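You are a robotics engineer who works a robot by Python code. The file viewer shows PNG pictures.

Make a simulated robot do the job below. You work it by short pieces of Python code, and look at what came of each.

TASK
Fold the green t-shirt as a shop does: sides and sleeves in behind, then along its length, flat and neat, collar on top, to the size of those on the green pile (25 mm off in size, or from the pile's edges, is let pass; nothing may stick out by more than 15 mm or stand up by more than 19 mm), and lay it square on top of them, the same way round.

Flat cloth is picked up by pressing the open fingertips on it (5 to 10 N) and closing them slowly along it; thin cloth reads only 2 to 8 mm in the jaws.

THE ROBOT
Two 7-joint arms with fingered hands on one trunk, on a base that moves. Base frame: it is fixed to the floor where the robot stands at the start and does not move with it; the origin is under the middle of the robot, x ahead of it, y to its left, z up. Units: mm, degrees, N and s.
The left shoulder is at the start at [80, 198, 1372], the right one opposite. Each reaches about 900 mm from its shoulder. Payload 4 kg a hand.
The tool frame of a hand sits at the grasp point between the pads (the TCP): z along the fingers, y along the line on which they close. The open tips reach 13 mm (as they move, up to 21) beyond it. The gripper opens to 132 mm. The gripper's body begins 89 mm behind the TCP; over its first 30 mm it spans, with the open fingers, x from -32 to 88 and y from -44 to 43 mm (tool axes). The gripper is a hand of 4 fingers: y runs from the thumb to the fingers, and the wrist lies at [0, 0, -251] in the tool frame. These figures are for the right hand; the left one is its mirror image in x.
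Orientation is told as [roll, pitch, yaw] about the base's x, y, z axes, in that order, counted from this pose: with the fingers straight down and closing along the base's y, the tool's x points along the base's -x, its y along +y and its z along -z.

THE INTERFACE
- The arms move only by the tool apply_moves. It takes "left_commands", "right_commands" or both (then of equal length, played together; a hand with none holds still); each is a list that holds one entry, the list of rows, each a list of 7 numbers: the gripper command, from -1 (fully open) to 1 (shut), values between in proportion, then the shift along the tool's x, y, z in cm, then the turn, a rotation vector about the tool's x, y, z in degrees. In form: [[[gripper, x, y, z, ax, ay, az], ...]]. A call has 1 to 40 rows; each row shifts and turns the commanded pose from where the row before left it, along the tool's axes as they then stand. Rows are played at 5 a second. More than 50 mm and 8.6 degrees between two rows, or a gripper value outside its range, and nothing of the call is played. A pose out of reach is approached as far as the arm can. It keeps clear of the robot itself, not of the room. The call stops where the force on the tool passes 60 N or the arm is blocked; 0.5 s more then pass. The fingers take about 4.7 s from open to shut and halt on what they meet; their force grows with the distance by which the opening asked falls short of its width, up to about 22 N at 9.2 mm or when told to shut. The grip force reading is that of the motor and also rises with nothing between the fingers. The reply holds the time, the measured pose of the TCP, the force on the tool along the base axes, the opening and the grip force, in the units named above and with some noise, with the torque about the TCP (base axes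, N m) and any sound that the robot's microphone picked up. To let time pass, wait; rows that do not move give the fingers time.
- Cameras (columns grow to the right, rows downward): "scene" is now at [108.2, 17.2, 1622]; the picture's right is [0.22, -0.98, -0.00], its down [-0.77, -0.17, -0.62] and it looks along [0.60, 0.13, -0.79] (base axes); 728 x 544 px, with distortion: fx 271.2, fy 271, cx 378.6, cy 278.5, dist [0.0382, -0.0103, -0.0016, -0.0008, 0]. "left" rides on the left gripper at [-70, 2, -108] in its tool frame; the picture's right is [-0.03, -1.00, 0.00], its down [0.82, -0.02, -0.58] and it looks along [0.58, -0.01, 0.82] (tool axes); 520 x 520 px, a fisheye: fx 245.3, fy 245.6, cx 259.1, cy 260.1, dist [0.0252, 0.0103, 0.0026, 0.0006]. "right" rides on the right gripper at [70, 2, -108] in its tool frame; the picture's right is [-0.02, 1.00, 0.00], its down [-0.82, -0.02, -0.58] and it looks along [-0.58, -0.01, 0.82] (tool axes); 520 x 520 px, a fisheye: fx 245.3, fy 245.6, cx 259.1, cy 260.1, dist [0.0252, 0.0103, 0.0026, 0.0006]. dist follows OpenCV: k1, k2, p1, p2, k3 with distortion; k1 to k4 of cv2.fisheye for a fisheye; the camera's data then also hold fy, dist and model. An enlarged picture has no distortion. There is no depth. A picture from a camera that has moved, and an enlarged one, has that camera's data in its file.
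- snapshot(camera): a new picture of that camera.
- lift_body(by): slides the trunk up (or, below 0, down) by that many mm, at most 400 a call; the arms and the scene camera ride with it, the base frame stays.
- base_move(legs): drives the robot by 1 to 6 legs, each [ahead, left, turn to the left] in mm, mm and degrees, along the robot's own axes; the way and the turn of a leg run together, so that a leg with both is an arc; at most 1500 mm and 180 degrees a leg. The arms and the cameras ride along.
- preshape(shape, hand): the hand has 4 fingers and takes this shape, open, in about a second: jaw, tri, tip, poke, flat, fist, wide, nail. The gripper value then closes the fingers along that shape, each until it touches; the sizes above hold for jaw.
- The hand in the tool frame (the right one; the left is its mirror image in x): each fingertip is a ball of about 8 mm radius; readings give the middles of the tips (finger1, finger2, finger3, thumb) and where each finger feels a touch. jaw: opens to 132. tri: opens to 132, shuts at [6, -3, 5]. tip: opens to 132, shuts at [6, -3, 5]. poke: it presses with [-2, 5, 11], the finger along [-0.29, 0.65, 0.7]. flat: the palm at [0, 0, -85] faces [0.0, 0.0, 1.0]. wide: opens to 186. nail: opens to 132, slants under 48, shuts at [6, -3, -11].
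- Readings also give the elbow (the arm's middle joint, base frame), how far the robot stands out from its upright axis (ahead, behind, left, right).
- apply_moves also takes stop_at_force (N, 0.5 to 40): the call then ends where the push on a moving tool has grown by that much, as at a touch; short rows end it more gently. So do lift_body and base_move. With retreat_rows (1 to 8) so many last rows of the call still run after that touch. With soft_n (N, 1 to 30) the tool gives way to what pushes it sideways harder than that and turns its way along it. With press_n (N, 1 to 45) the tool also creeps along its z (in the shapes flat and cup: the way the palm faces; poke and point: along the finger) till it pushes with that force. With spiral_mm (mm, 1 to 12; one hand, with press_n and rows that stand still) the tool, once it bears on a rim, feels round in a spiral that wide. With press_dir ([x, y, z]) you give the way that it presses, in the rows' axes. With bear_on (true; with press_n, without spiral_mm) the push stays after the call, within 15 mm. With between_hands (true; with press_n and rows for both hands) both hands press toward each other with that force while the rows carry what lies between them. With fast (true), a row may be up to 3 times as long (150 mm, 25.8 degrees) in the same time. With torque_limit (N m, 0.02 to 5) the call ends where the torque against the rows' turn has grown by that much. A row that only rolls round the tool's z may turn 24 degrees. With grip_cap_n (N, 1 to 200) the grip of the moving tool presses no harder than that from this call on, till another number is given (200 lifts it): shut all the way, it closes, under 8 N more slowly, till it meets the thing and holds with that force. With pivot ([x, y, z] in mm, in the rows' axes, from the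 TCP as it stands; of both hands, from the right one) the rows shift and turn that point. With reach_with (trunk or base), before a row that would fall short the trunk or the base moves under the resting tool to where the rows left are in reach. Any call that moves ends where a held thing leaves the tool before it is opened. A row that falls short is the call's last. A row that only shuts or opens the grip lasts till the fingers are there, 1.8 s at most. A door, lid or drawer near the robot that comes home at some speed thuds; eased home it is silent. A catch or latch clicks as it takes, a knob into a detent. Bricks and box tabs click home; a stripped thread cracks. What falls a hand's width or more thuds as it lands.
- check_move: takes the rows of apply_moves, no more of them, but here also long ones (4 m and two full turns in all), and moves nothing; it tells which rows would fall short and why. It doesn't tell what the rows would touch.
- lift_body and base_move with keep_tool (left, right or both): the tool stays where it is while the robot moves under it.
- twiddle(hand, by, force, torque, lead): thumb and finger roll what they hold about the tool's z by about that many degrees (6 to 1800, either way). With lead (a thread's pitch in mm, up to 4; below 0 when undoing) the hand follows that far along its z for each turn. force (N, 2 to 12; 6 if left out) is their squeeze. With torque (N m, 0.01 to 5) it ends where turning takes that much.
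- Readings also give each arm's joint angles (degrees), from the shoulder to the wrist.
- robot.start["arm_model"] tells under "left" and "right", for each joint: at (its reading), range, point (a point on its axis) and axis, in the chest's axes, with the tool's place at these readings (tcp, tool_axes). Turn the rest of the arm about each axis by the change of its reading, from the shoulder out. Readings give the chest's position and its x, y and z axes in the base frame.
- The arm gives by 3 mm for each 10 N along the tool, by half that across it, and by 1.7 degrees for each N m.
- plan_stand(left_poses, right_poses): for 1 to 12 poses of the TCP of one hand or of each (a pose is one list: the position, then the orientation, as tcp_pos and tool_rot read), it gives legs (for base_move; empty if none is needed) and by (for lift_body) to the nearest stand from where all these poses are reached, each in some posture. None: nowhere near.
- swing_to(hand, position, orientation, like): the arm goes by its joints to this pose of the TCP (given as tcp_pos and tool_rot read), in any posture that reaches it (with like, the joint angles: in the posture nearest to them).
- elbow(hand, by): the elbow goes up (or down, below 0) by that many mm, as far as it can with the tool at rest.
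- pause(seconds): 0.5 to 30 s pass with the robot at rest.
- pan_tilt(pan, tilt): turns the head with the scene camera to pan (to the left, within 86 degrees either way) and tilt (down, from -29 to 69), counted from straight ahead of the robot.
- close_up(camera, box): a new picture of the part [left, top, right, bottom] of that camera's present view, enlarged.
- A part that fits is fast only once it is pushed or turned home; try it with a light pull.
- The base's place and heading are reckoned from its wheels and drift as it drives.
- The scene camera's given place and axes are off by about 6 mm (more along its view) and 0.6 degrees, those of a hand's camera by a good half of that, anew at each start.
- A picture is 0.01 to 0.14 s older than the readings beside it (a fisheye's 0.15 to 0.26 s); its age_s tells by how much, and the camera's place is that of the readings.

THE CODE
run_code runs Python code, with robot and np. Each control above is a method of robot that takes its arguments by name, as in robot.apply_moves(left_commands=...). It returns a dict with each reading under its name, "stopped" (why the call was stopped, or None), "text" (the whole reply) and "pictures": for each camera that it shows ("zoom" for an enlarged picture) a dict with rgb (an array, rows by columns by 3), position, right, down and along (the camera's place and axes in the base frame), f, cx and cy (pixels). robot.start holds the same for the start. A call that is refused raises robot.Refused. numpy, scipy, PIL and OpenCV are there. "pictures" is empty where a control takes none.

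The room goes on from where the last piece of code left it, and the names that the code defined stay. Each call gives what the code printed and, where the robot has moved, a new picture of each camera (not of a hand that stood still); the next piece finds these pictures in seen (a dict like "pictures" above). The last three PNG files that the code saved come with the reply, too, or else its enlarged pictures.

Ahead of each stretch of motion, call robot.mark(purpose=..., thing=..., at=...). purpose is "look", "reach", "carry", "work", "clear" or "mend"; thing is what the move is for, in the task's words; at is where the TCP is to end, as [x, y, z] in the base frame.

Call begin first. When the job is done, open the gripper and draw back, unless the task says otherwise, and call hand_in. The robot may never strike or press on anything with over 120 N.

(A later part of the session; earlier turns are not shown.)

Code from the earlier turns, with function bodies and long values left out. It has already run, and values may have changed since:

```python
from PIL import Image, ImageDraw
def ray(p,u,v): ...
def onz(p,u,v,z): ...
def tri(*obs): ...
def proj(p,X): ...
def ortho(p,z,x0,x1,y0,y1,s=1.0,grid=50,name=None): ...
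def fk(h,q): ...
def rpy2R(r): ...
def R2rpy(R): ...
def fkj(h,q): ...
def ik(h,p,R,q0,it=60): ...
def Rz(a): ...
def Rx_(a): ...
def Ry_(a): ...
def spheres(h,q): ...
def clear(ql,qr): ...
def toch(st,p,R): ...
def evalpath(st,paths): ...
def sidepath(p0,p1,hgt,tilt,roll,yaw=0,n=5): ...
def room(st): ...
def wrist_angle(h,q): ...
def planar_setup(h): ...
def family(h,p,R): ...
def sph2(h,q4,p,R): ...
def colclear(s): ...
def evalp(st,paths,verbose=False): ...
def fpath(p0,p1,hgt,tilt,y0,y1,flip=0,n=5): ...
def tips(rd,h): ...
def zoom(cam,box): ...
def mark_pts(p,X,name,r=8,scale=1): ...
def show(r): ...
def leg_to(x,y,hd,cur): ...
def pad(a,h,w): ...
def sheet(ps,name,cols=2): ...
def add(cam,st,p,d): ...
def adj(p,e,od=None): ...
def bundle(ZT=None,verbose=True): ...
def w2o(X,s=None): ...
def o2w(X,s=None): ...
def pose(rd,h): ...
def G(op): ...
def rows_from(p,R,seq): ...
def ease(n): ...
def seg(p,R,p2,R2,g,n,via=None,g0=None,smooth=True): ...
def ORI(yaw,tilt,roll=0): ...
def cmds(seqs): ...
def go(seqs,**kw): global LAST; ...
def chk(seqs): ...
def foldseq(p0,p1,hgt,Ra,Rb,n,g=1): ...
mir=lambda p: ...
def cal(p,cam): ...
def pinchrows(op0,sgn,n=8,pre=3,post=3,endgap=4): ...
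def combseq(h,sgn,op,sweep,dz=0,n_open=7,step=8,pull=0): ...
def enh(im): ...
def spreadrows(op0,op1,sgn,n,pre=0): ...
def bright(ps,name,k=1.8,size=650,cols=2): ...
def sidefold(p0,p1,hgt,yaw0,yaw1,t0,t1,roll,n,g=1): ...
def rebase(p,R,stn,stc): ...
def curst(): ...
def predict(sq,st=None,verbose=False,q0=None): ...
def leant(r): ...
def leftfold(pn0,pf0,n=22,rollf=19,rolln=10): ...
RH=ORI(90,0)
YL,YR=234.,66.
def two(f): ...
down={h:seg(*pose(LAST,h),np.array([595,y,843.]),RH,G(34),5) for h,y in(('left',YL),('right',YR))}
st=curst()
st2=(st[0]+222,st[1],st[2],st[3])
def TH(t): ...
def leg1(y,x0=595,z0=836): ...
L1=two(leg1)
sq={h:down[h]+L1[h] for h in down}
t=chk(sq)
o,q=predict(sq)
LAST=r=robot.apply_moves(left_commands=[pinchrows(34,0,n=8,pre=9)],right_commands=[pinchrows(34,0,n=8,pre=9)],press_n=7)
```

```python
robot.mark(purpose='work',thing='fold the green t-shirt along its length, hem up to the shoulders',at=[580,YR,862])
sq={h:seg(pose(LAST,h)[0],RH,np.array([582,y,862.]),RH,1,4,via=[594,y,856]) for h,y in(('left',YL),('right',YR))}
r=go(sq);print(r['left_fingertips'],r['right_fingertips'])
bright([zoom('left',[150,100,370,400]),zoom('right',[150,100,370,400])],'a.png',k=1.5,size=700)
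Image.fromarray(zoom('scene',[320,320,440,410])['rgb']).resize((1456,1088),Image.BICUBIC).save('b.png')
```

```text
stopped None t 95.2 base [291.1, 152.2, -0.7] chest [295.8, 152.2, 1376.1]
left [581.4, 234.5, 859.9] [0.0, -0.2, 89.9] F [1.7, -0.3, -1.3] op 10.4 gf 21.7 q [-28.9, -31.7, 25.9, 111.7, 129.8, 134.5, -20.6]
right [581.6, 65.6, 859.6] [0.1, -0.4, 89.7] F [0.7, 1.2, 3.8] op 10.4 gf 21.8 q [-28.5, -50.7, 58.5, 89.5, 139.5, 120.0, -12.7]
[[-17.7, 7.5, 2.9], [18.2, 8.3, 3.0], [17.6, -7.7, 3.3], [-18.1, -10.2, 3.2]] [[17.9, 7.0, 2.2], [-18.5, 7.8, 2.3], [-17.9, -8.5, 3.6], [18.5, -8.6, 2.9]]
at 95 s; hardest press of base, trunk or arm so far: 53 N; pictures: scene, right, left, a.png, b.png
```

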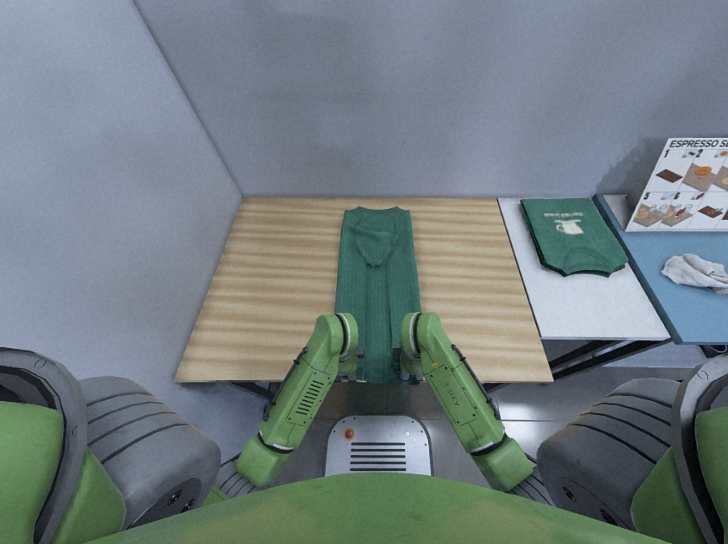

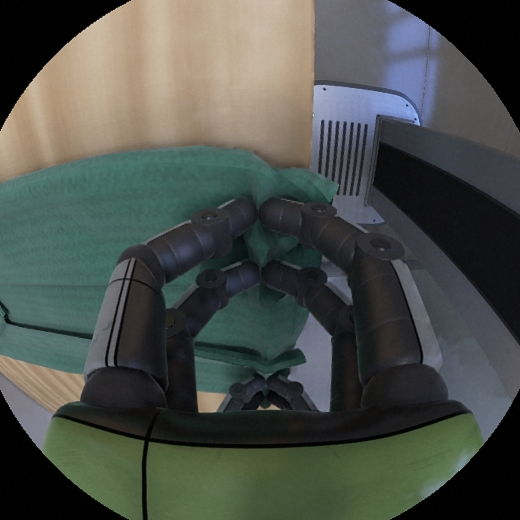

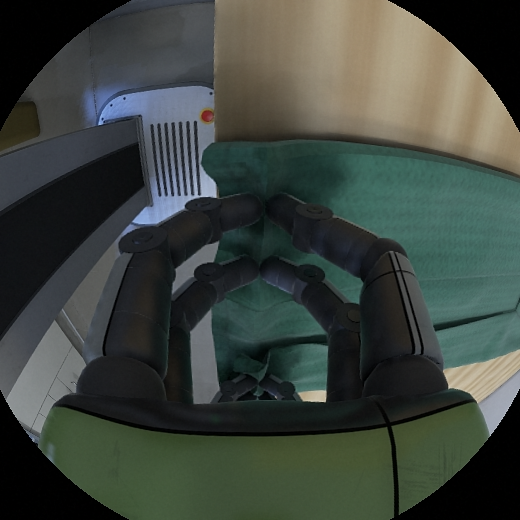

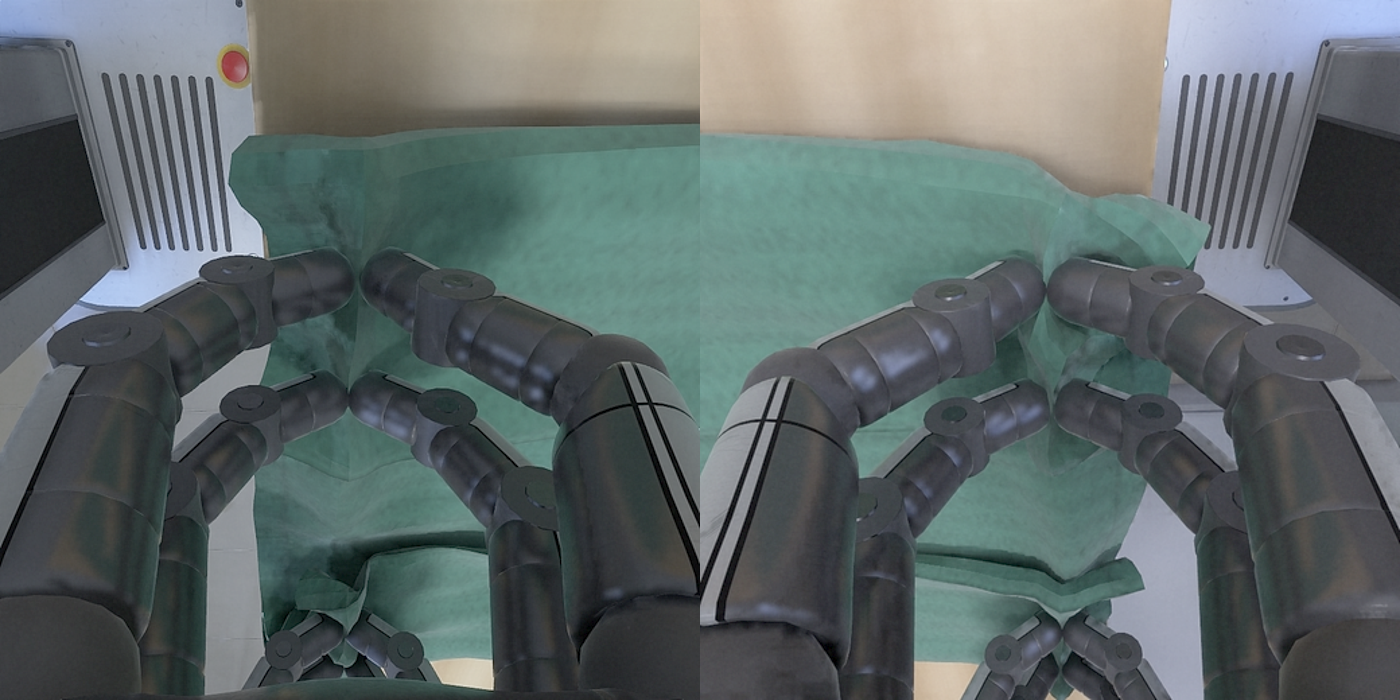

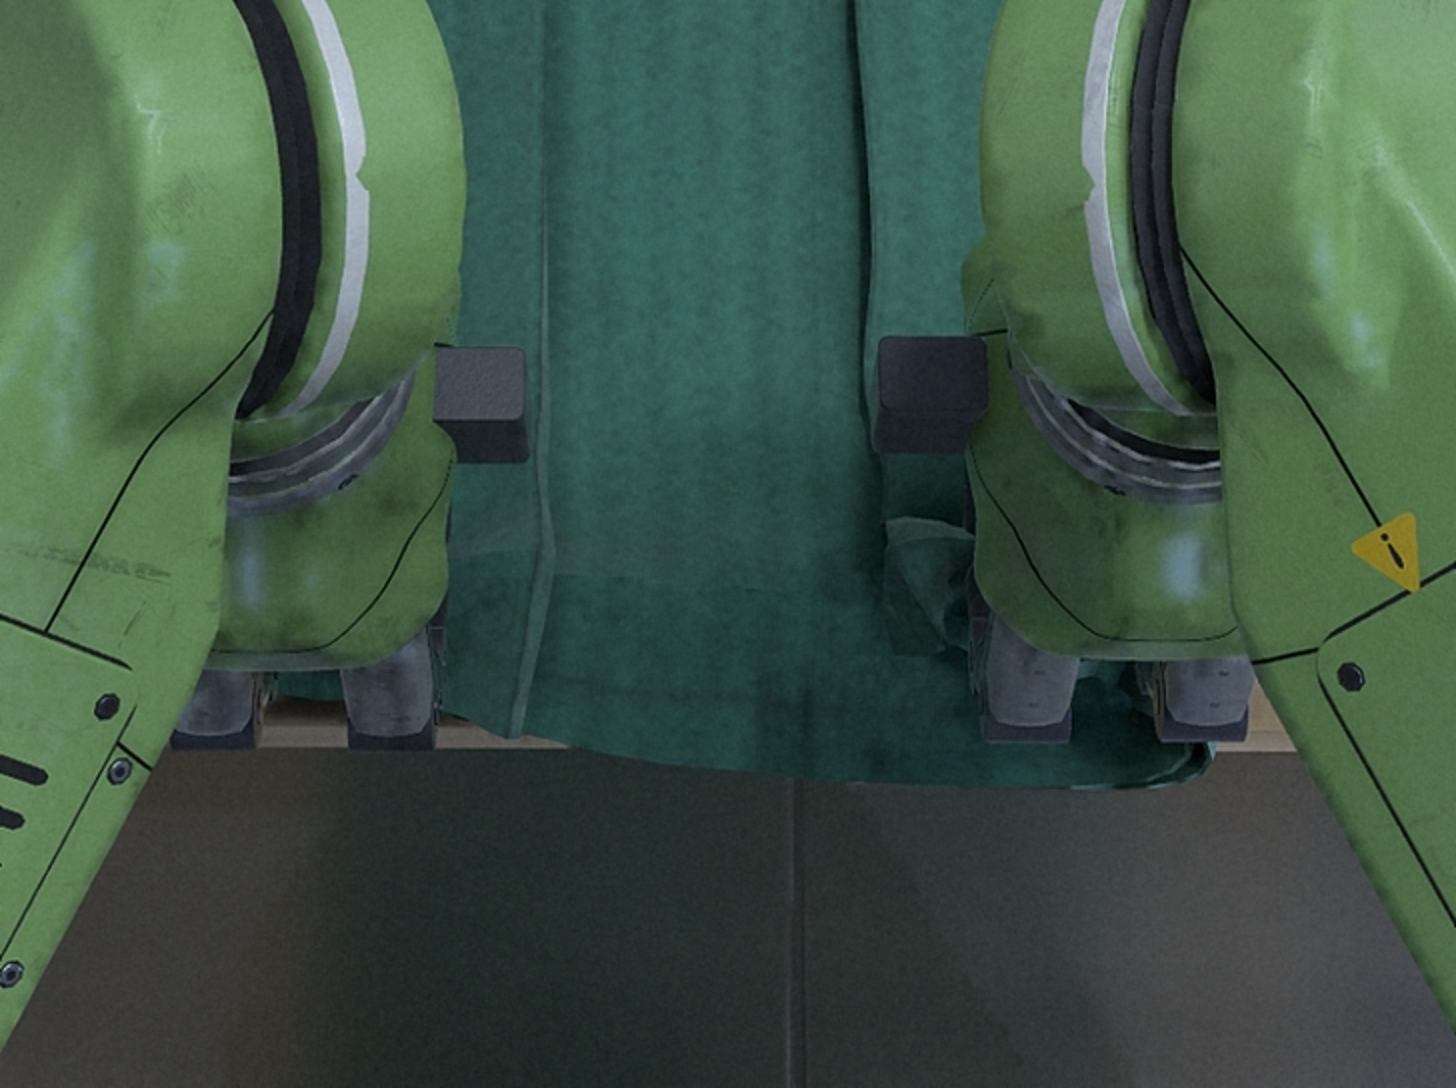

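```python
def far_end(show_=True,name='a.png',x0=780,x1=1300,z=826,box=[310,190,450,295]):
    a=cal(zoom('scene',box),'scene');ortho(a,z,x0,x1,-30,330,s=2,grid=50,name=name);return a
a=far_end()
ortho(cal(zoom('scene',[310,320,450,410]),'scene'),821,500,660,-30,330,s=3,grid=25,name='b.png')
XE=553.;ZT=820.5
def edgepose(lx,lz,op,t,y):
    # TCP pose from the place of the lower (near) fingertip's middle
    R=TH(t);return np.array([lx,y,lz])-R@np.array([0,op/2+8,5]),R
print(TH(45)[:,1],TH(45)[:,2])
for t in(40,45,55):
    def path(y):
        p0=np.array([564,y,842.]);pa,R=edgepose(XE-62,ZT+20,70,t,y);pb,_=edgepose(XE-58,ZT-34,70,t,y);pc,_=edgepose(XE-12,ZT-34,70,t,y);pd,_=edgepose(XE-12,ZT+2,4,t,y)
        return seg(p0,RH,p0+[0,0,25],RH,0,2)+seg(p0+[0,0,25],RH,pa,R,0,8)+seg(pa,R,pb,R,0,3)+seg(pb,R,pc,R,0,3)+seg(pc,R,pd,R,0,3)
    sq=two(path)
    for dx in(0,-60,-120):
        st=curst();st=(st[0]+dx,)+st[1:];print(t,dx,end=' ');o,q=predict(sq,st=st);print('   ',np.round(q['left']),np.round(q['right']))
```

```text
[-7.07106781e-01  2.22044605e-16 -7.07106781e-01] [ 0.70710678  0.         -0.70710678]
40 0 arm-arm 64 column 58 (worst posture 58) ikerr 0 lowest link 962
    [-86. -42.   5. 121. 109. 100.  61.] [-85. -58.  34. 103. 111.  93.  65.]
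40 -60 arm-arm 64 column 49 (worst posture 49) ikerr 0 lowest link 962
    [-59. -39.   5. 119. 120.  80.  46.] [-58. -54.  34. 102. 122.  74.  49.]
40 -120 arm-arm 64 column 42 (worst posture 42) ikerr 0 lowest link 962
    [-41. -33.   6. 115. 131.  71.  31.] [-41. -48.  36.  97. 132.  65.  34.]
45 0 arm-arm 64 column 42 (worst posture 43) ikerr 0 lowest link 950
    [-94. -41.   4. 118. 102. 106.  66.] [-94. -57.  34. 100. 104.  99.  71.]
45 -60 arm-arm 64 column 49 (worst posture 49) ikerr 0 lowest link 950
    [-66. -39.   3. 118. 113.  80.  56.] [-65. -54.  31. 101. 114.  75.  59.]
45 -120 arm-arm 64 column 42 (worst posture 42) ikerr 0 lowest link 950
    [-46. -33.   4. 114. 124.  67.  41.] [-45. -48.  33.  97. 125.  62.  44.]
55 0 arm-arm 36 column 38 (worst posture -60) ikerr 28 lowest link 921
    [-107.  -36.    1.  112.   88.  119.   71.] [-107.  -57.   40.   88.   92.  112.   79.]
55 -60 arm-arm 64 column 49 (worst posture 49) ikerr 0 lowest link 921
    [-80. -37.   1. 112.  97.  88.  70.] [-79. -52.  28.  96.  98.  83.  74.]
55 -120 arm-arm 64 column 42 (worst posture 42) ikerr 0 lowest link 921
    [-55. -33.   0. 111. 107.  64.  62.] [-54. -47.  27.  95. 107.  60.  65.]
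at 95 s; hardest press of base, trunk or arm so far: 53 N; pictures: a.png, b.png
```

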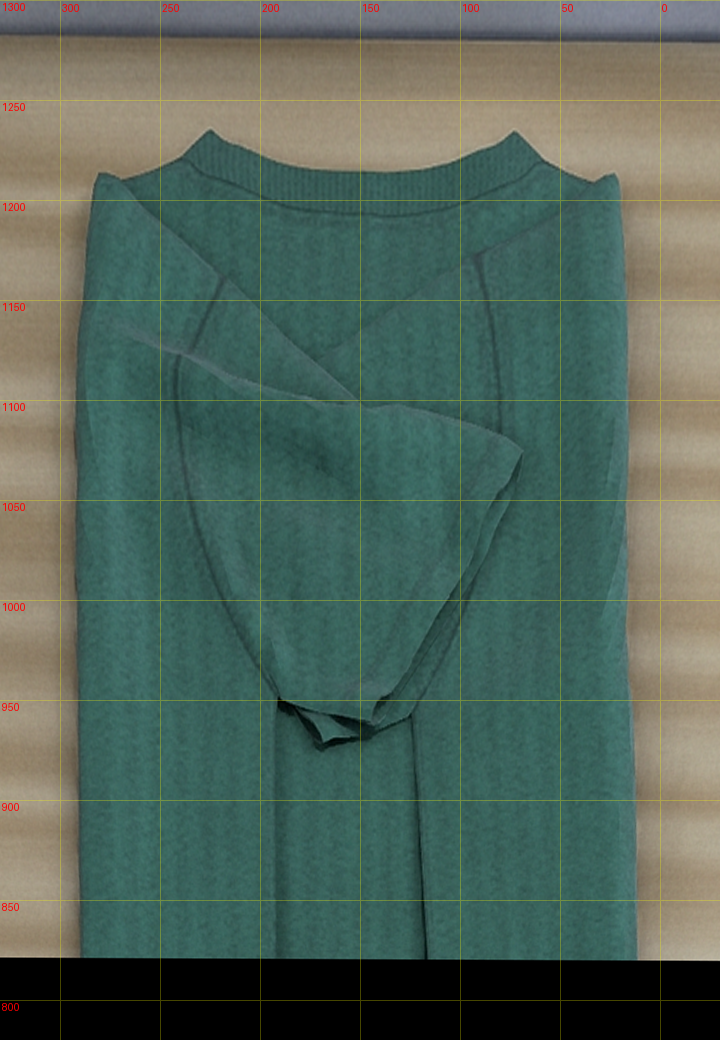

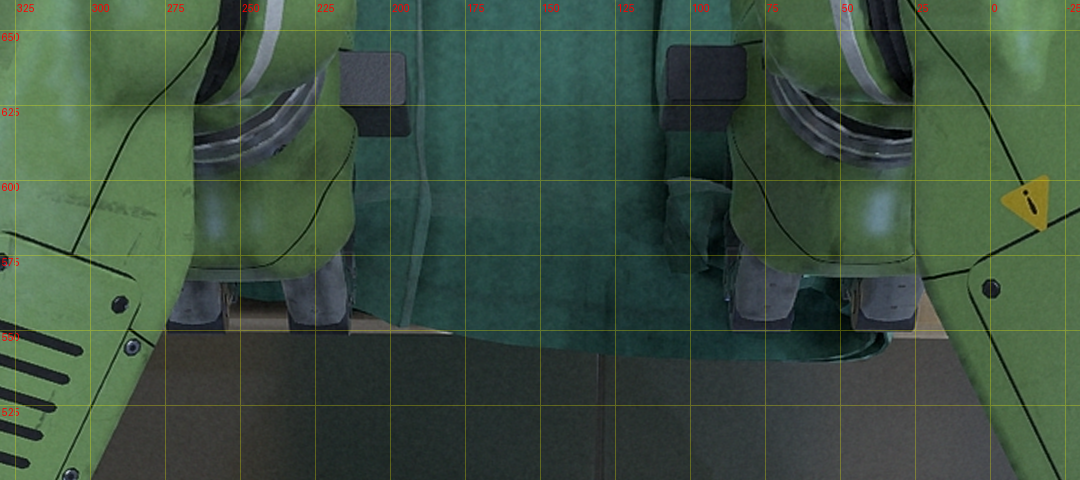

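```python
TE=42
def p1(y):
    p=pose(LAST,'left' if y>150 else 'right')[0];a=np.array([554,y,848.])
    return seg(p,RH,a,RH,1,4)
def p2(y):
    a=np.array([554,y,848.]);b=a+[-3,0,8];pa,R=edgepose(XE-70,ZT+14,70,TE,y)
    return seg(a,RH,b,RH,G(70),6,smooth=False)+seg(b,RH,pa,R,G(70),9,via=[535,y,880])
A_,B_=two(p1),two(p2);sq={h:A_[h]+B_[h] for h in A_};t=chk(sq);o,q=predict(sq)
if t.startswith('every row'):
    robot.mark(purpose='mend',thing='draw the hem of the green t-shirt over the table edge to take it by the edge',at=sq['right'][-1][0].tolist())
    r=go(sq);leant(r)
    Image.fromarray(zoom('scene',[320,330,440,420])['rgb']).resize((1456,1088),Image.BICUBIC).save('b.png')
    bright([zoom('left',[130,60,400,400]),zoom('right',[130,60,400,400])],'a.png',k=1.4,size=700)
```

```text
every row is in reach
left fingertips at the last pose, as now bent (base frame): [[509.0, 252.0, 860.0], [508.0, 216.0, 859.0], [520.0, 216.0, 870.0], [522.0, 252.0, 871.0]]
right fingertips at the last pose, as now bent (base frame): [[508.0, 48.0, 860.0], [507.0, 84.0, 860.0], [520.0, 84.0, 870.0], [520.0, 47.0, 870.0]]
arm-arm 64 column 45 (worst posture 45) ikerr 0 lowest link 1003
stopped None t 99.9 base [291.1, 152.2, -0.7] chest [295.7, 152.1, 1374.6]
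left [511.9, 234.0, 867.0] [-41.9, 0.3, 90.3] F [2.4, 0.8, 1.7] op 70.3 gf 0.0 q [-105.7, -45.8, 11.7, 122.5, 96.2, 123.9, 60.5]
right [511.5, 65.6, 866.9] [-41.9, 0.2, 90.2] F [1.2, 1.6, 1.4] op 69.9 gf 0.1 q [-105.5, -61.0, 36.8, 107.5, 100.7, 116.5, 66.3]
[]
at 100 s; hardest press of base, trunk or arm so far: 53 N; pictures: scene, right, left, b.png, a.png
```

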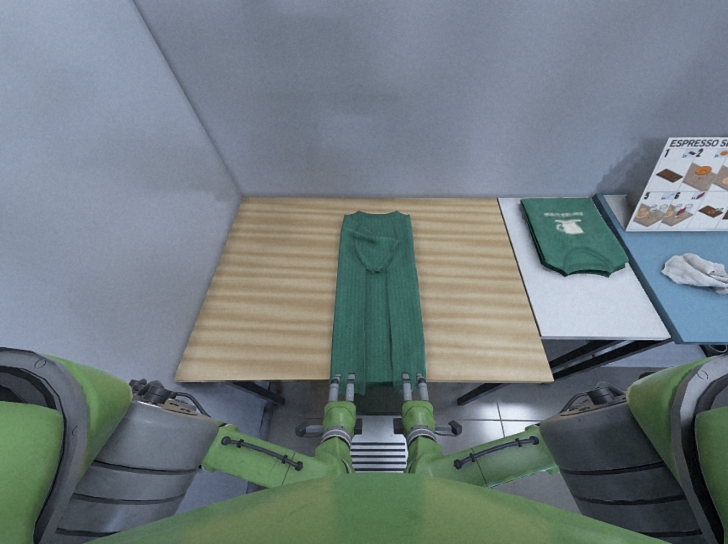

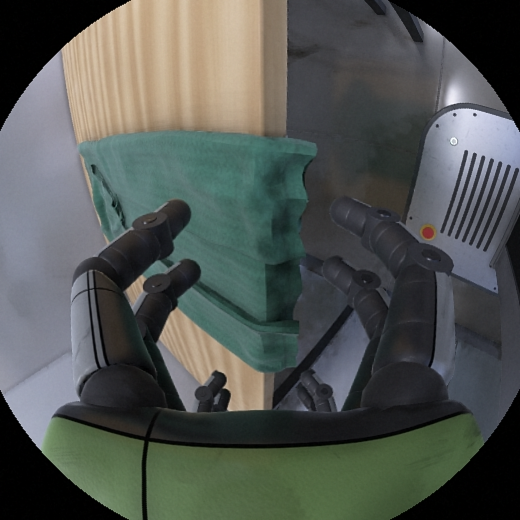

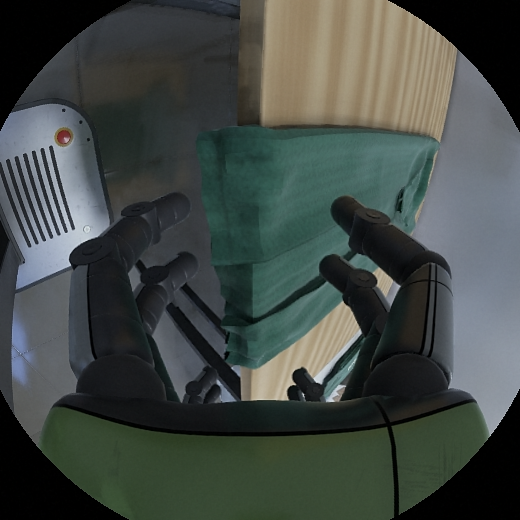

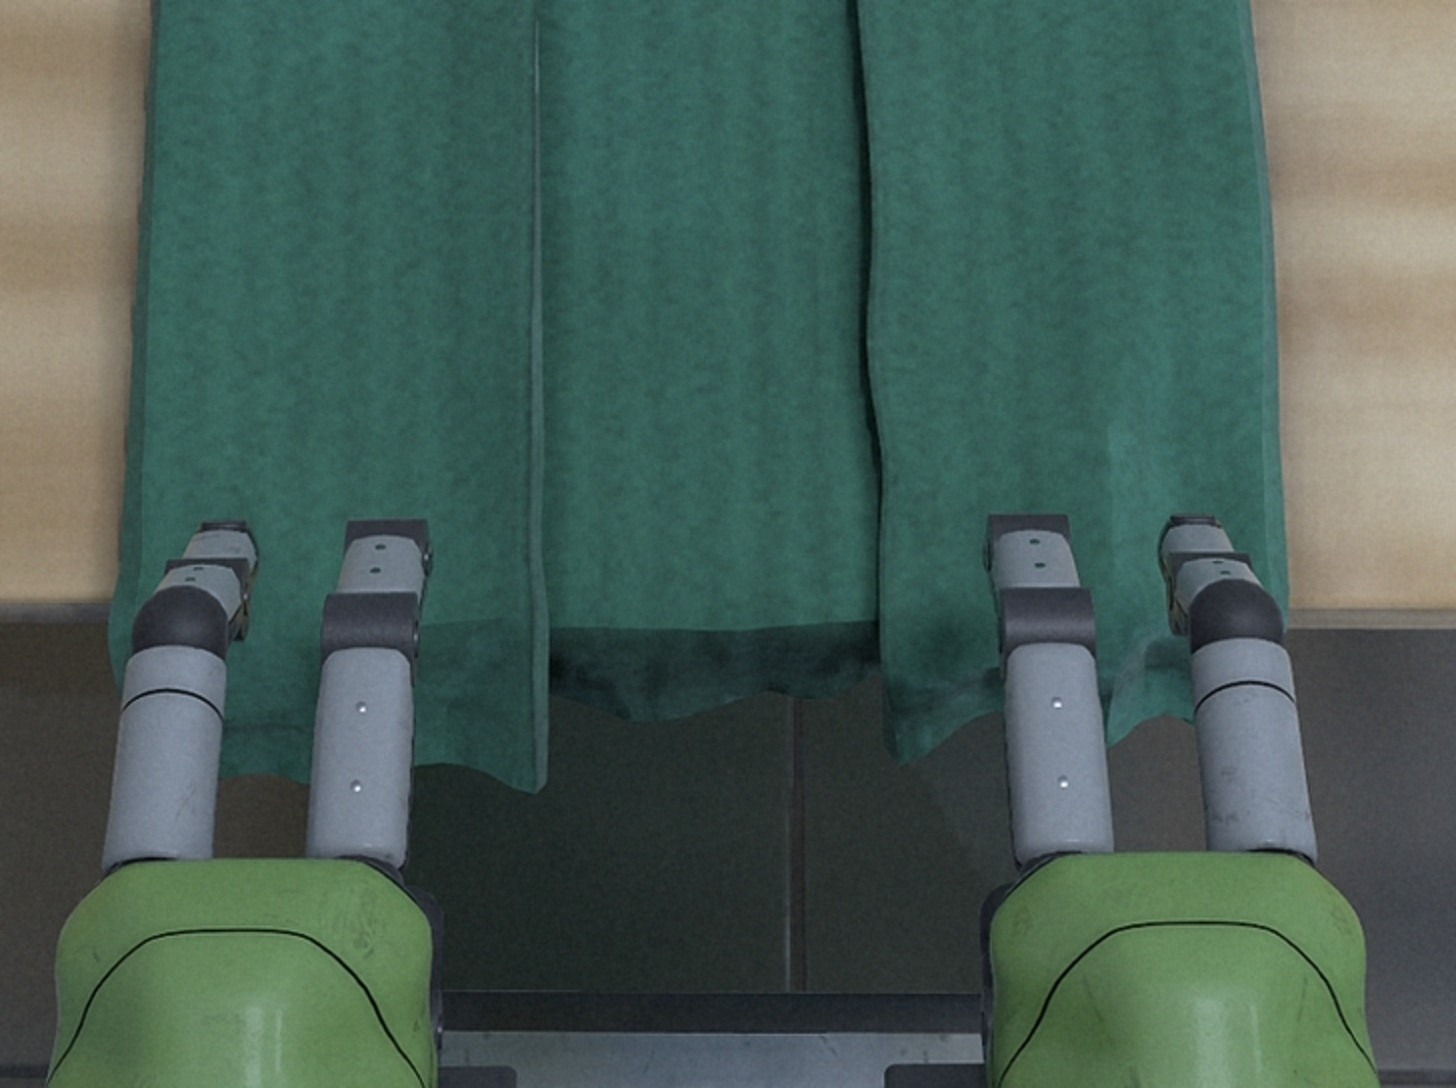

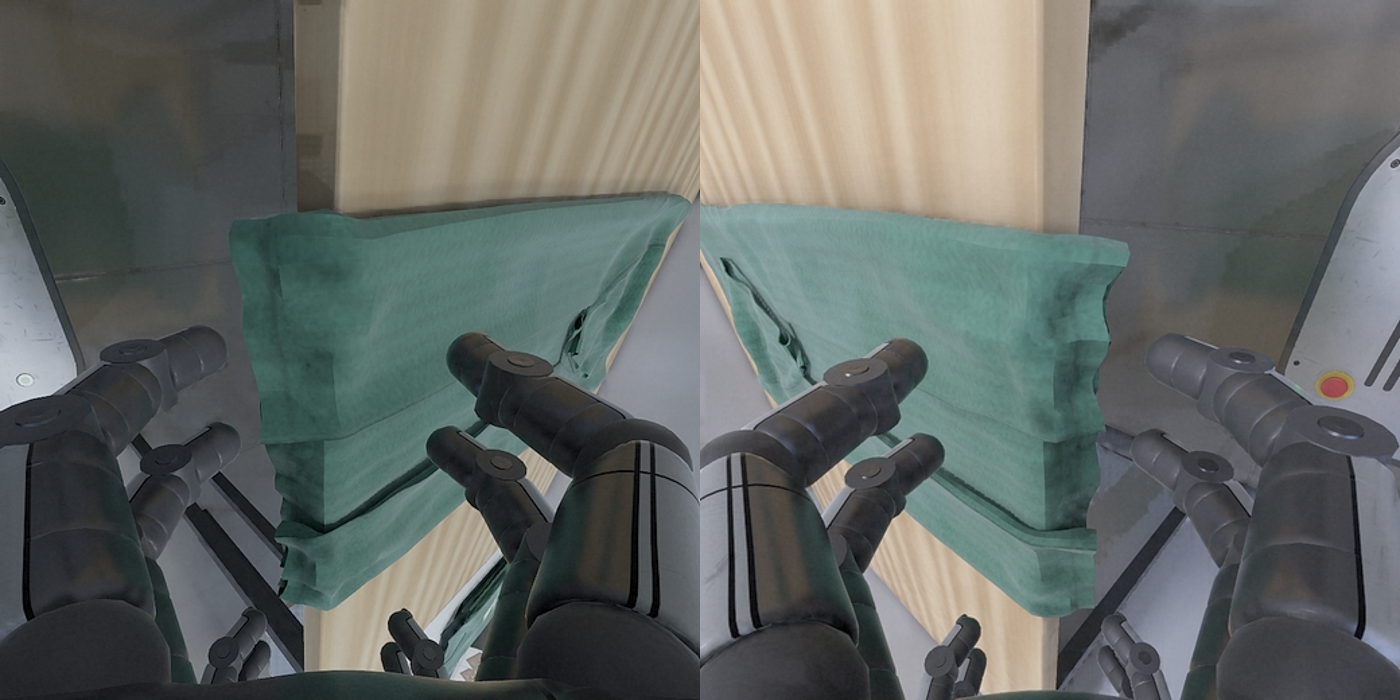

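```python
S15=dict(seen)
zl=zoom('left',[170,110,330,380]);zr=zoom('right',[200,110,360,380]);zs=zoom('scene',[320,330,440,420])
ZL,ZR,ZS=cal(zl,'left'),cal(zr,'right'),cal(zs,'scene')
print(zl['rgb'].shape,ZL['position'],ZR['position'],ZS['position'])
def overlay(p,lines,name,scale=2,k=1.4):
    A=(np.clip((p['rgb']/255.)**(1/k),0,1)*255).astype(np.uint8)
    I=Image.fromarray(A).resize((int(A.shape[1]*scale),int(A.shape[0]*scale)),Image.BICUBIC);D=ImageDraw.Draw(I)
    for pts,col in lines:
        uv=(proj(p,pts)+.5)*scale-.5;D.line([tuple(u) for u in uv],fill=col,width=1)
    if name:I.save(name)
    return np.array(I)
ys=np.linspace(-80,380,60);ln=lambda x,z:np.c_[np.full(60,x),ys,np.full(60,z)]
Ls=[(ln(553,820.5),'red'),(ln(553,795),'yellow')]
Image.fromarray(np.hstack([overlay(ZL,Ls,None,2),overlay(ZR,Ls,None,2)])).save('a.png');overlay(ZS,Ls,'b.png',2)
```

```text
(520, 520, 3) [438.53016173 302.76478537 945.98590813] [439.82354385  -1.76917668 946.49791326] [ 396.07768471  150.7138728  1620.77670656]
at 100 s; hardest press of base, trunk or arm so far: 53 N; pictures: b.png
```

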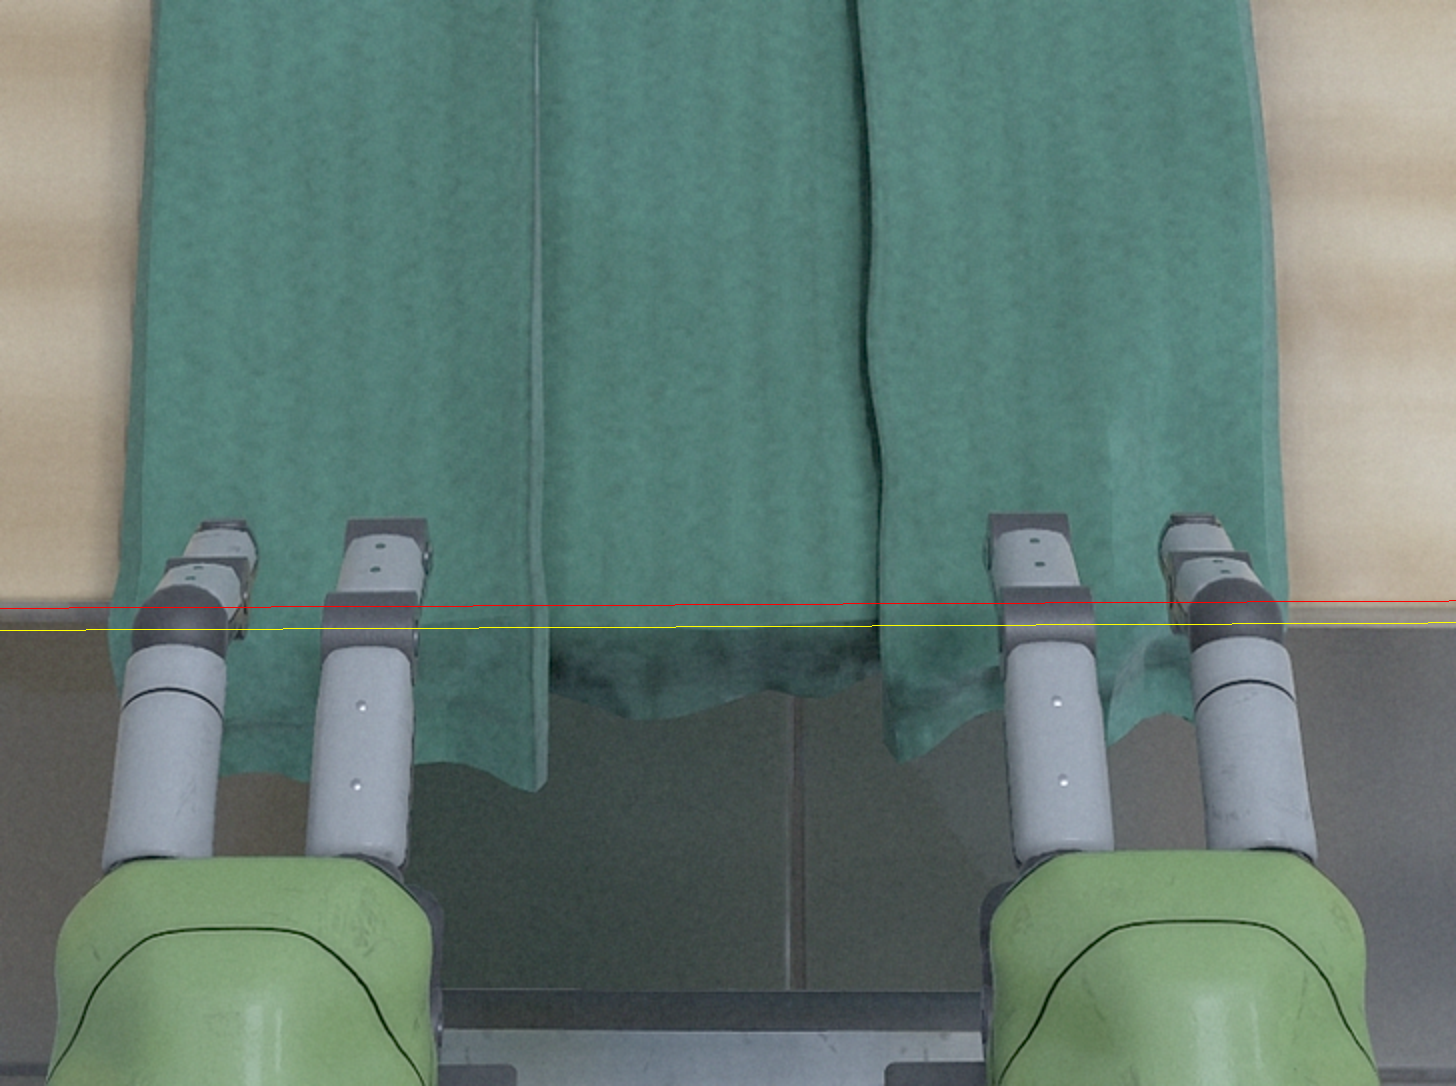

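View /workdir/runs/start0/a.png

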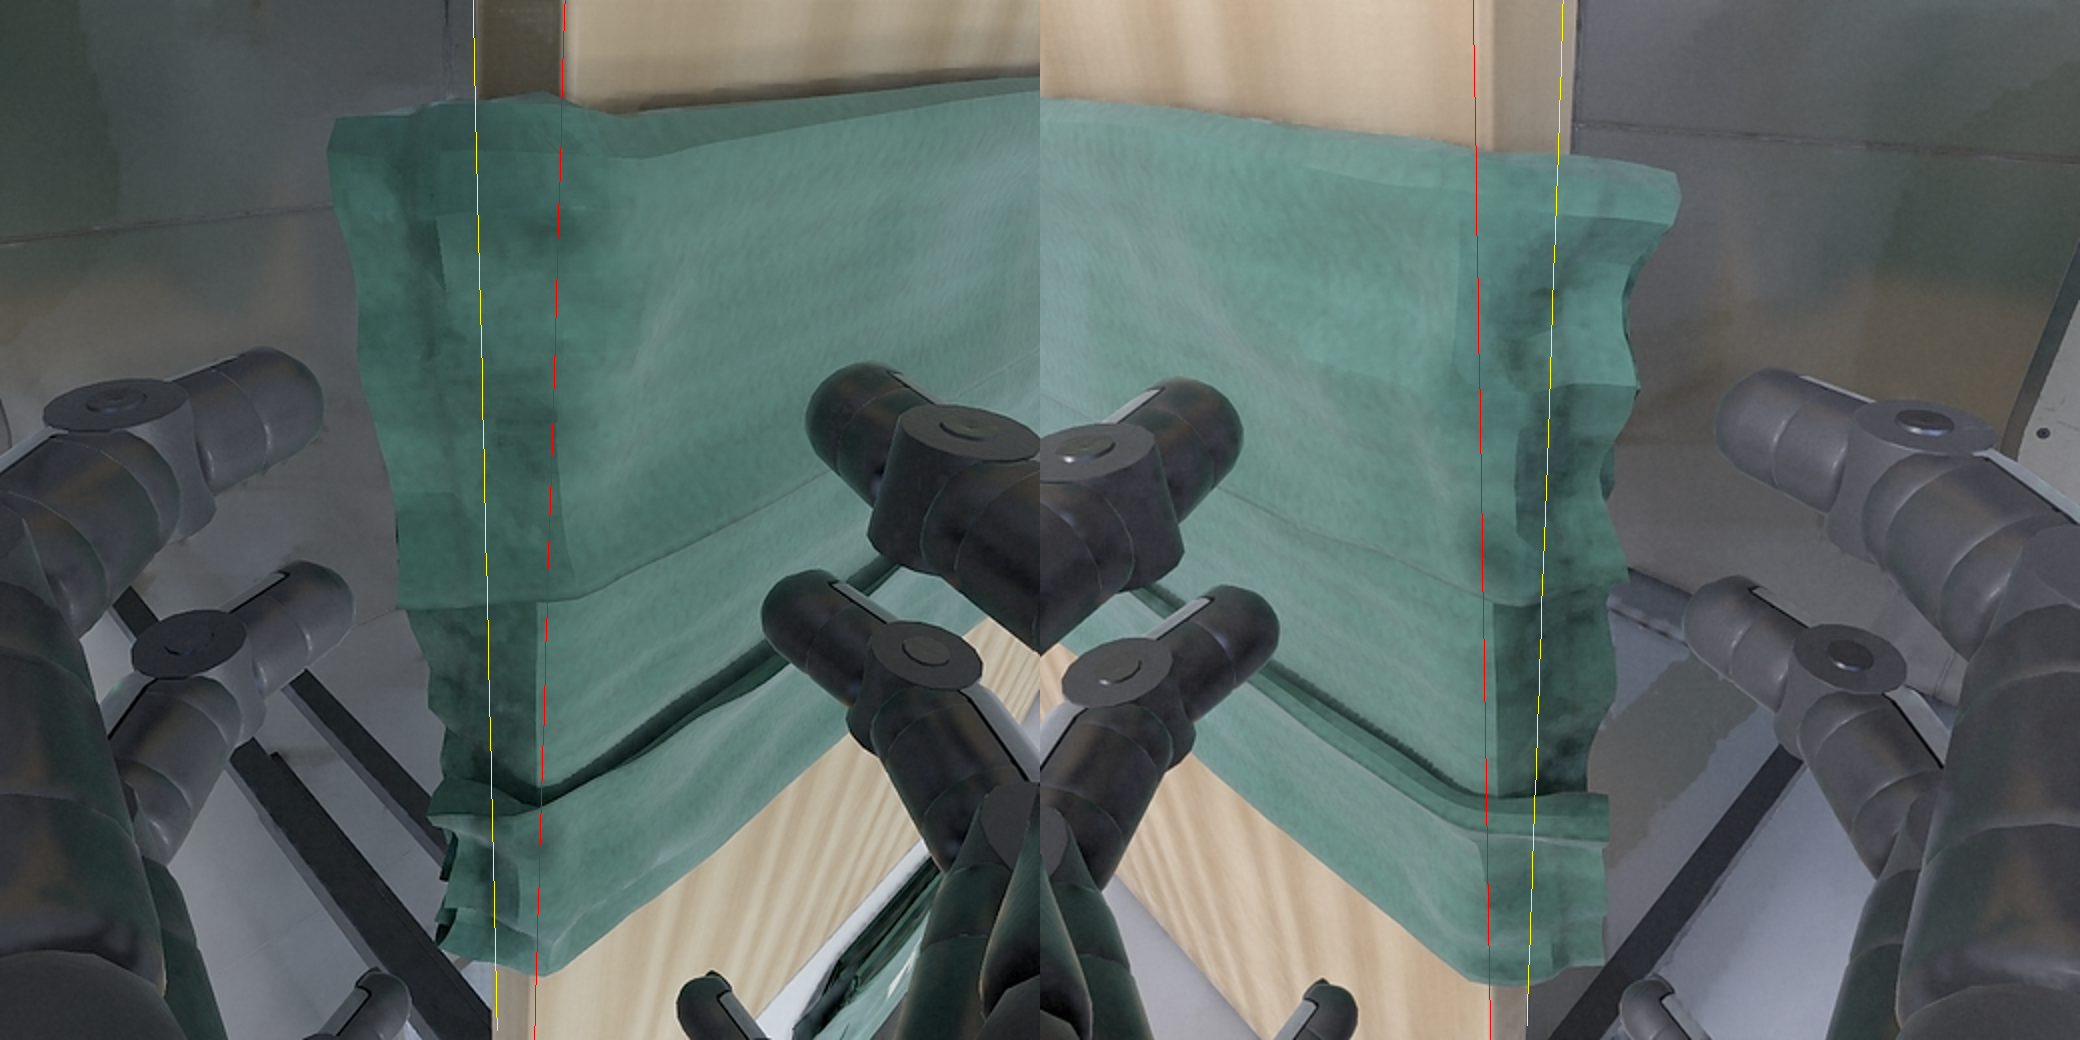

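```python
print(tri((ZL,199,303),(ZR,284,421),(ZS,270,395)))
print(tri((ZL,215,407),(ZR,294,291),(ZS,451,381)))
def ony(p,u,v,y):
    o,d=ray(p,u,v);return o+d*(y-o[1])/d[1]
def xz_from(p1,q1,p2,q2):
    # both see a line along y: intersect their planes in x-z
    o1,d1=ray(p1,*q1);o2,d2=ray(p2,*q2);A=np.array([[d1[0],-d2[0]],[d1[2],-d2[2]]]);s=np.linalg.solve(A,(o2-o1)[[0,2]]);return np.round(o1+d1*s[0]),np.round(o2+d2*s[1])
print('body',xz_from(ZS,(325,360),ZR,(288,350)),xz_from(ZS,(410,348),ZR,(285,305)),xz_from(ZS,(325,360),ZL,(208,315)))
print('right flap',xz_from(ZS,(585,357),ZR,(292,150)),'left flap',xz_from(ZS,(130,387),ZL,(178,165)))
print('edge',onz(ZR,226,30,820.5),onz(ZL,281,30,820.5),onz(ZR,268,30,795),onz(ZL,239,30,795))
a=far_end(name='b.png')
```

```text
(array([513.2825602 , 190.32454824, 813.80100219]), [1.4, 1.9, 2.3])
(array([520.3330222 , 106.86851772, 806.69057587]), [1.1, 1.7, 1.5])
body (array([535., 164., 778.]), array([535., 176., 778.])) (array([540., 123., 778.]), array([540., 142., 778.])) (array([533., 164., 788.]), array([533., 159., 788.]))
right flap (array([532.,  42., 798.]), array([532.,  47., 798.])) left flap (array([521., 254., 796.]), array([521., 249., 796.]))
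edge [548.7551874    4.00172413 820.5       ] [552.78996719 295.96124313 820.5       ] [549.37439258   5.01126597 795.        ] [553.87304559 294.65645902 795.        ]
at 100 s; hardest press of base, trunk or arm so far: 53 N; pictures: b.png
```

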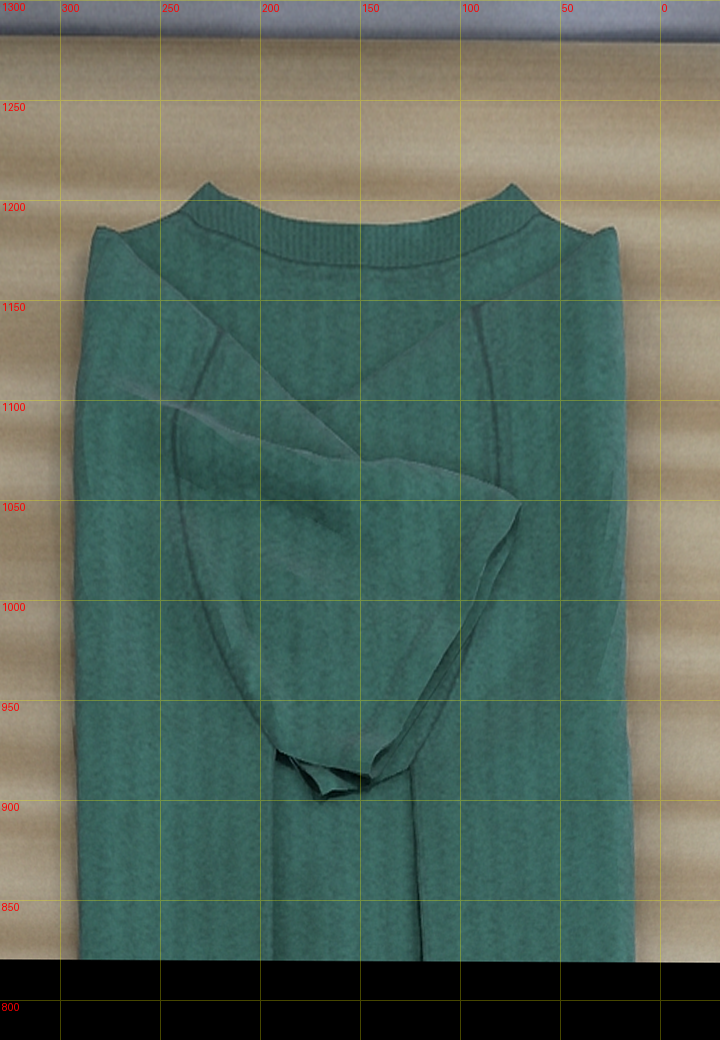

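```python
pl,Rl=pose(LAST,'left');PL=cal(S15['left'],'left')
def intool(u,v,xt):
    o,d=ray(PL,u,v);o=Rl.T@(o-pl);d=Rl.T@d;return np.round(o+d*(xt-o[0])/d[0])
print('tip',intool(177,207,-18),'joint1',intool(138,209,-28),'joint2',intool(85,251,-30))
XT={YL:552.5,YR:550.}
def scoop(y,t=TE,zl=764,zend=3):
    X=XT[y];pts=[];R=TH(t)
    key=[(X-66,ZT+0,85),(X-62,790,100),(X-52,zl+4,104),(X-35,zl,104),(X-18,zl,104),(X-2,zl,104)]
    a=[(edgepose(lx,lz,op,t,y)[0],R,G(104)) for lx,lz,op in key]
    key2=[(X-1,771,100),(X-3,778,95),(X-9,784,90),(X-15,791,85),(X-15,798,80),(X-14,805,75),(X-13,812,70),(X-13,818,65)]+[(X-13,ZT+zend,op) for op in np.arange(60,-1,-5.)]
    b=[(edgepose(lx,lz,max(op,3),t,y)[0],R,G(op)) for lx,lz,op in key2]+[(edgepose(X-13,ZT+zend,3,t,y)[0],R,1)]*2
    return a,b
SC={h:scoop(y) for h,y in(('left',YL),('right',YR))}
for p,R,g in SC['right'][0]+SC['right'][1][:10]:
    op=66*(1-g);print(np.round(p),round(op),'low',np.round((p+R@[0,op/2+8,5])[[0,2]]),'up',np.round((p+R@[0,-op/2-8,5])[[0,2]]))
sq={h:SC[h][0]+SC[h][1] for h in SC};chk(sq);o,q=predict(sq);print(np.round(q['left']),np.round(q['right']))
```

```text
tip [-18.  44.  12.] joint1 [-28.  55. -12.] joint2 [-30.  58. -50.]
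[518.  66. 858.] 104 low [477. 814.] up [566. 894.]
[528.  66. 833.] 104 low [487. 789.] up [576. 869.]
[539.  66. 812.] 104 low [498. 768.] up [587. 848.]
[556.  66. 808.] 104 low [515. 764.] up [604. 844.]
[573.  66. 808.] 104 low [532. 764.] up [621. 844.]
[589.  66. 808.] 104 low [548. 764.] up [637. 844.]
[589.  66. 814.] 100 low [549. 771.] up [635. 849.]
[585.  66. 819.] 95 low [547. 778.] up [629. 852.]
[577.  66. 823.] 90 low [541. 784.] up [620. 855.]
[569.  66. 829.] 85 low [535. 791.] up [610. 859.]
[567.  66. 834.] 80 low [535. 798.] up [606. 862.]
[566.  66. 839.] 75 low [536. 805.] up [604. 866.]
[566.  66. 844.] 70 low [537. 812.] up [601. 870.]
[564.  66. 849.] 65 low [537. 818.] up [597. 872.]
[562.  66. 853.] 60 low [537. 824.] up [593. 874.]
[560.  66. 851.] 55 low [537. 824.] up [590. 871.]
every row is in reach
left fingertips at the last pose, as now bent (base frame): [[515.0, 252.0, 801.0], [515.0, 216.0, 801.0], [579.0, 216.0, 858.0], [579.0, 252.0, 858.0]]
right fingertips at the last pose, as now bent (base frame): [[512.0, 48.0, 801.0], [512.0, 84.0, 801.0], [576.0, 84.0, 858.0], [576.0, 47.0, 858.0]]
arm-arm 64 column 53 (worst posture 54) ikerr 0 lowest link 947
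[-90. -43.   7. 119. 106. 103.  63.] [-91. -57.  31. 104. 108.  98.  68.]
at 100 s; hardest press of base, trunk or arm so far: 53 N; pictures: scene
```

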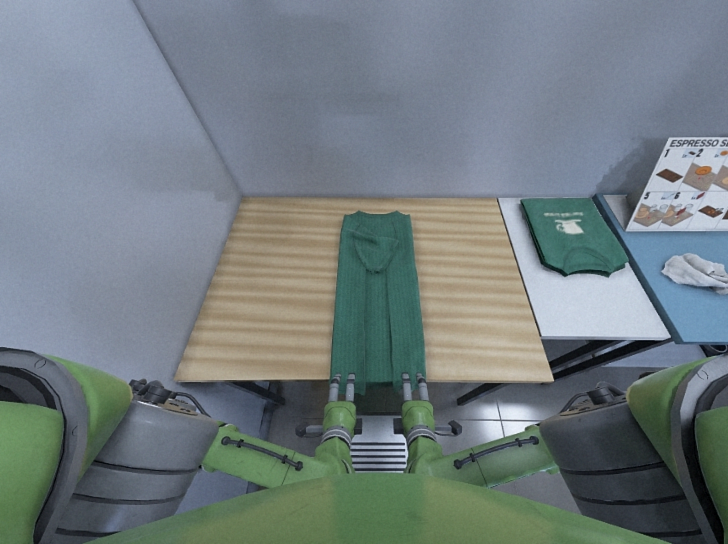

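```python
def scoop(y,t,zl=762,zend=3,op0=92):
    X=XT[y];R=TH(t)
    key=[(X-36,zl,op0),(X-18,zl,op0),(X-1,zl,op0)]
    a=[(edgepose(lx,lz,op,t,y)[0],R,G(op0)) for lx,lz,op in key]
    key2=[(X-1,769,op0),(X-3,776,op0-5),(X-9,783,op0-10),(X-15,790,op0-15),(X-16,797,op0-20),(X-15,804,op0-25),(X-14,811,op0-30),(X-13,817,op0-35)]+[(X-13,ZT+zend-3,op) for op in np.arange(op0-40,0,-5.)]
    b=[(edgepose(lx,lz,max(op,3),t,y)[0],R,G(op)) for lx,lz,op in key2]+[(edgepose(X-13,ZT+zend-3,3,t,y)[0],R,1)]*2
    return a,b
for dx in(-150,-180,-220):
  for t in(65,72):
    st=curst();st=(st[0]+dx,)+st[1:];sq={}
    for h,y in(('left',YL),('right',YR)):
        p,R=pose(LAST,h);p=p+[dx,0,0];a,b=scoop(y,t);pre=edgepose(XT[y]-58,762,92,t,y)[0]
        xd=st[0]+225;e=b[-1][0]
        sq[h]=seg(p,R,pre,TH(t),0,10,via=[430,y,800])+a+b[::3]+seg(e,TH(t),np.array([xd,y,845.]),TH(12),1,12)+seg(np.array([xd,y,845.]),TH(12),np.array([xd+180,y,1056.]),TH(14),1,8)
    print(dx,t,end=' ');o,q=predict(sq,st=st)
    o,q=predict({h:sq[h][:14] for h in sq},st=st);print('    at scoop',np.round(q['left']),np.round(q['right']))
```

```text
-150 65 arm-arm 64 column 46 (worst posture 46) ikerr 0 lowest link 871
arm-arm 64 column 49 (worst posture 49) ikerr 0 lowest link 871
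    at scoop [-44. -27.   1.  97.  94.  49.  78.] [-45. -37.  22.  84.  92.  47.  81.]
-150 72 arm-arm 64 column 46 (worst posture 46) ikerr 0 lowest link 845
arm-arm 64 column 47 (worst posture 48) ikerr 0 lowest link 845
    at scoop [-49. -25.  -1.  92.  78.  54.  92.] [-49. -35.  19.  80.  76.  53.  95.]
-180 65 arm-arm 64 column 46 (worst posture 46) ikerr 0 lowest link 871
arm-arm 64 column 52 (worst posture 52) ikerr 0 lowest link 871
    at scoop [-38. -23.   1.  95.  98.  42.  74.] [-38. -33.  22.  82.  95.  41.  78.]
-180 72 arm-arm 64 column 46 (worst posture 46) ikerr 0 lowest link 845
arm-arm 64 column 51 (worst posture 51) ikerr 0 lowest link 845
    at scoop [-41. -22.  -1.  91.  79.  46.  92.] [-42. -31.  18.  79.  77.  45.  96.]
-220 65 arm-arm 64 column 46 (worst posture 46) ikerr 0 lowest link 871
arm-arm 64 column 56 (worst posture 56) ikerr 0 lowest link 871
    at scoop [-31. -18.   1.  91. 103.  36.  70.] [-32. -28.  21.  79. 100.  34.  74.]
-220 72 arm-arm 64 column 46 (worst posture 46) ikerr 0 lowest link 845
arm-arm 64 column 55 (worst posture 55) ikerr 0 lowest link 845
    at scoop [-34. -17.  -2.  88.  81.  38.  92.] [-34. -25.  16.  77.  78.  37.  95.]
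at 100 s; hardest press of base, trunk or arm so far: 53 N; pictures: none, as the robot has not moved
```

```python
TS=70
robot.mark(purpose='reach',thing='hem of the green t-shirt, by its edge',at=edgepose(XT[YR]-62,762,92,TS,YR)[0].tolist())
LAST=r=robot.base_move(legs=[[-180,0,0.6]]);show(r)
sq={h:seg(*pose(LAST,h),edgepose(XT[y]-62,762,92,TS,y)[0],TH(TS),G(92),9,via=[420,y,815]) for h,y in(('left',YL),('right',YR))}
t=chk(sq);o,q=predict(sq)
if t.startswith('every row') and o[:,:2].min()>20:
    r=go(sq);leant(r)
    zl=zoom('left',[130,80,390,400]);zr=zoom('right',[130,80,390,400]);ZL,ZR=cal(zl,'left'),cal(zr,'right')
    Ls=[(ln(552,820.5),'red'),(ln(552,795),'yellow'),(ln(552,770),'cyan')]
    Image.fromarray(np.hstack([overlay(ZL,Ls,None,1.5),overlay(ZR,Ls,None,1.5)])).save('a.png')
```

```text
stopped None t 102.0 base [112.5, 149.9, -0.0] chest [108.9, 152.4, 1374.6]
left [324.7, 236.8, 867.3] [-41.9, 0.2, 91.0] F [1.6, 0.3, 1.8] op 70.3 gf 0.1 q [-105.7, -45.8, 11.7, 122.5, 96.3, 123.9, 60.4]
right [326.4, 68.5, 867.1] [-41.9, 0.3, 90.9] F [0.8, 1.4, 1.1] op 69.9 gf 0.1 q [-105.4, -61.0, 36.8, 107.6, 100.8, 116.5, 66.3]
every row is in reach
left fingertips at the last pose, as now bent (base frame): [[496.0, 252.0, 772.0], [496.0, 216.0, 772.0], [526.0, 216.0, 853.0], [525.0, 252.0, 853.0]]
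right fingertips at the last pose, as now bent (base frame): [[493.0, 48.0, 772.0], [493.0, 84.0, 772.0], [523.0, 84.0, 853.0], [523.0, 47.0, 853.0]]
arm-arm 64 column 52 (worst posture 53) ikerr 0 lowest link 852
stopped None t 105.0 base [112.6, 149.9, -0.0] chest [110.6, 152.4, 1371.3]
left [506.4, 233.9, 814.7] [-69.8, 0.0, 89.9] F [0.8, -0.1, 1.0] op 90.3 gf 0.0 q [-55.4, -30.2, 5.1, 91.0, 81.1, 59.6, 89.2]
right [503.7, 65.9, 814.5] [-69.6, 0.1, 90.1] F [2.5, 0.2, 0.8] op 89.2 gf 0.2 q [-55.0, -35.2, 13.3, 86.6, 80.5, 59.2, 90.5]
[]
at 105 s; hardest press of base, trunk or arm so far: 53 N; pictures: scene, right, left, a.png
```

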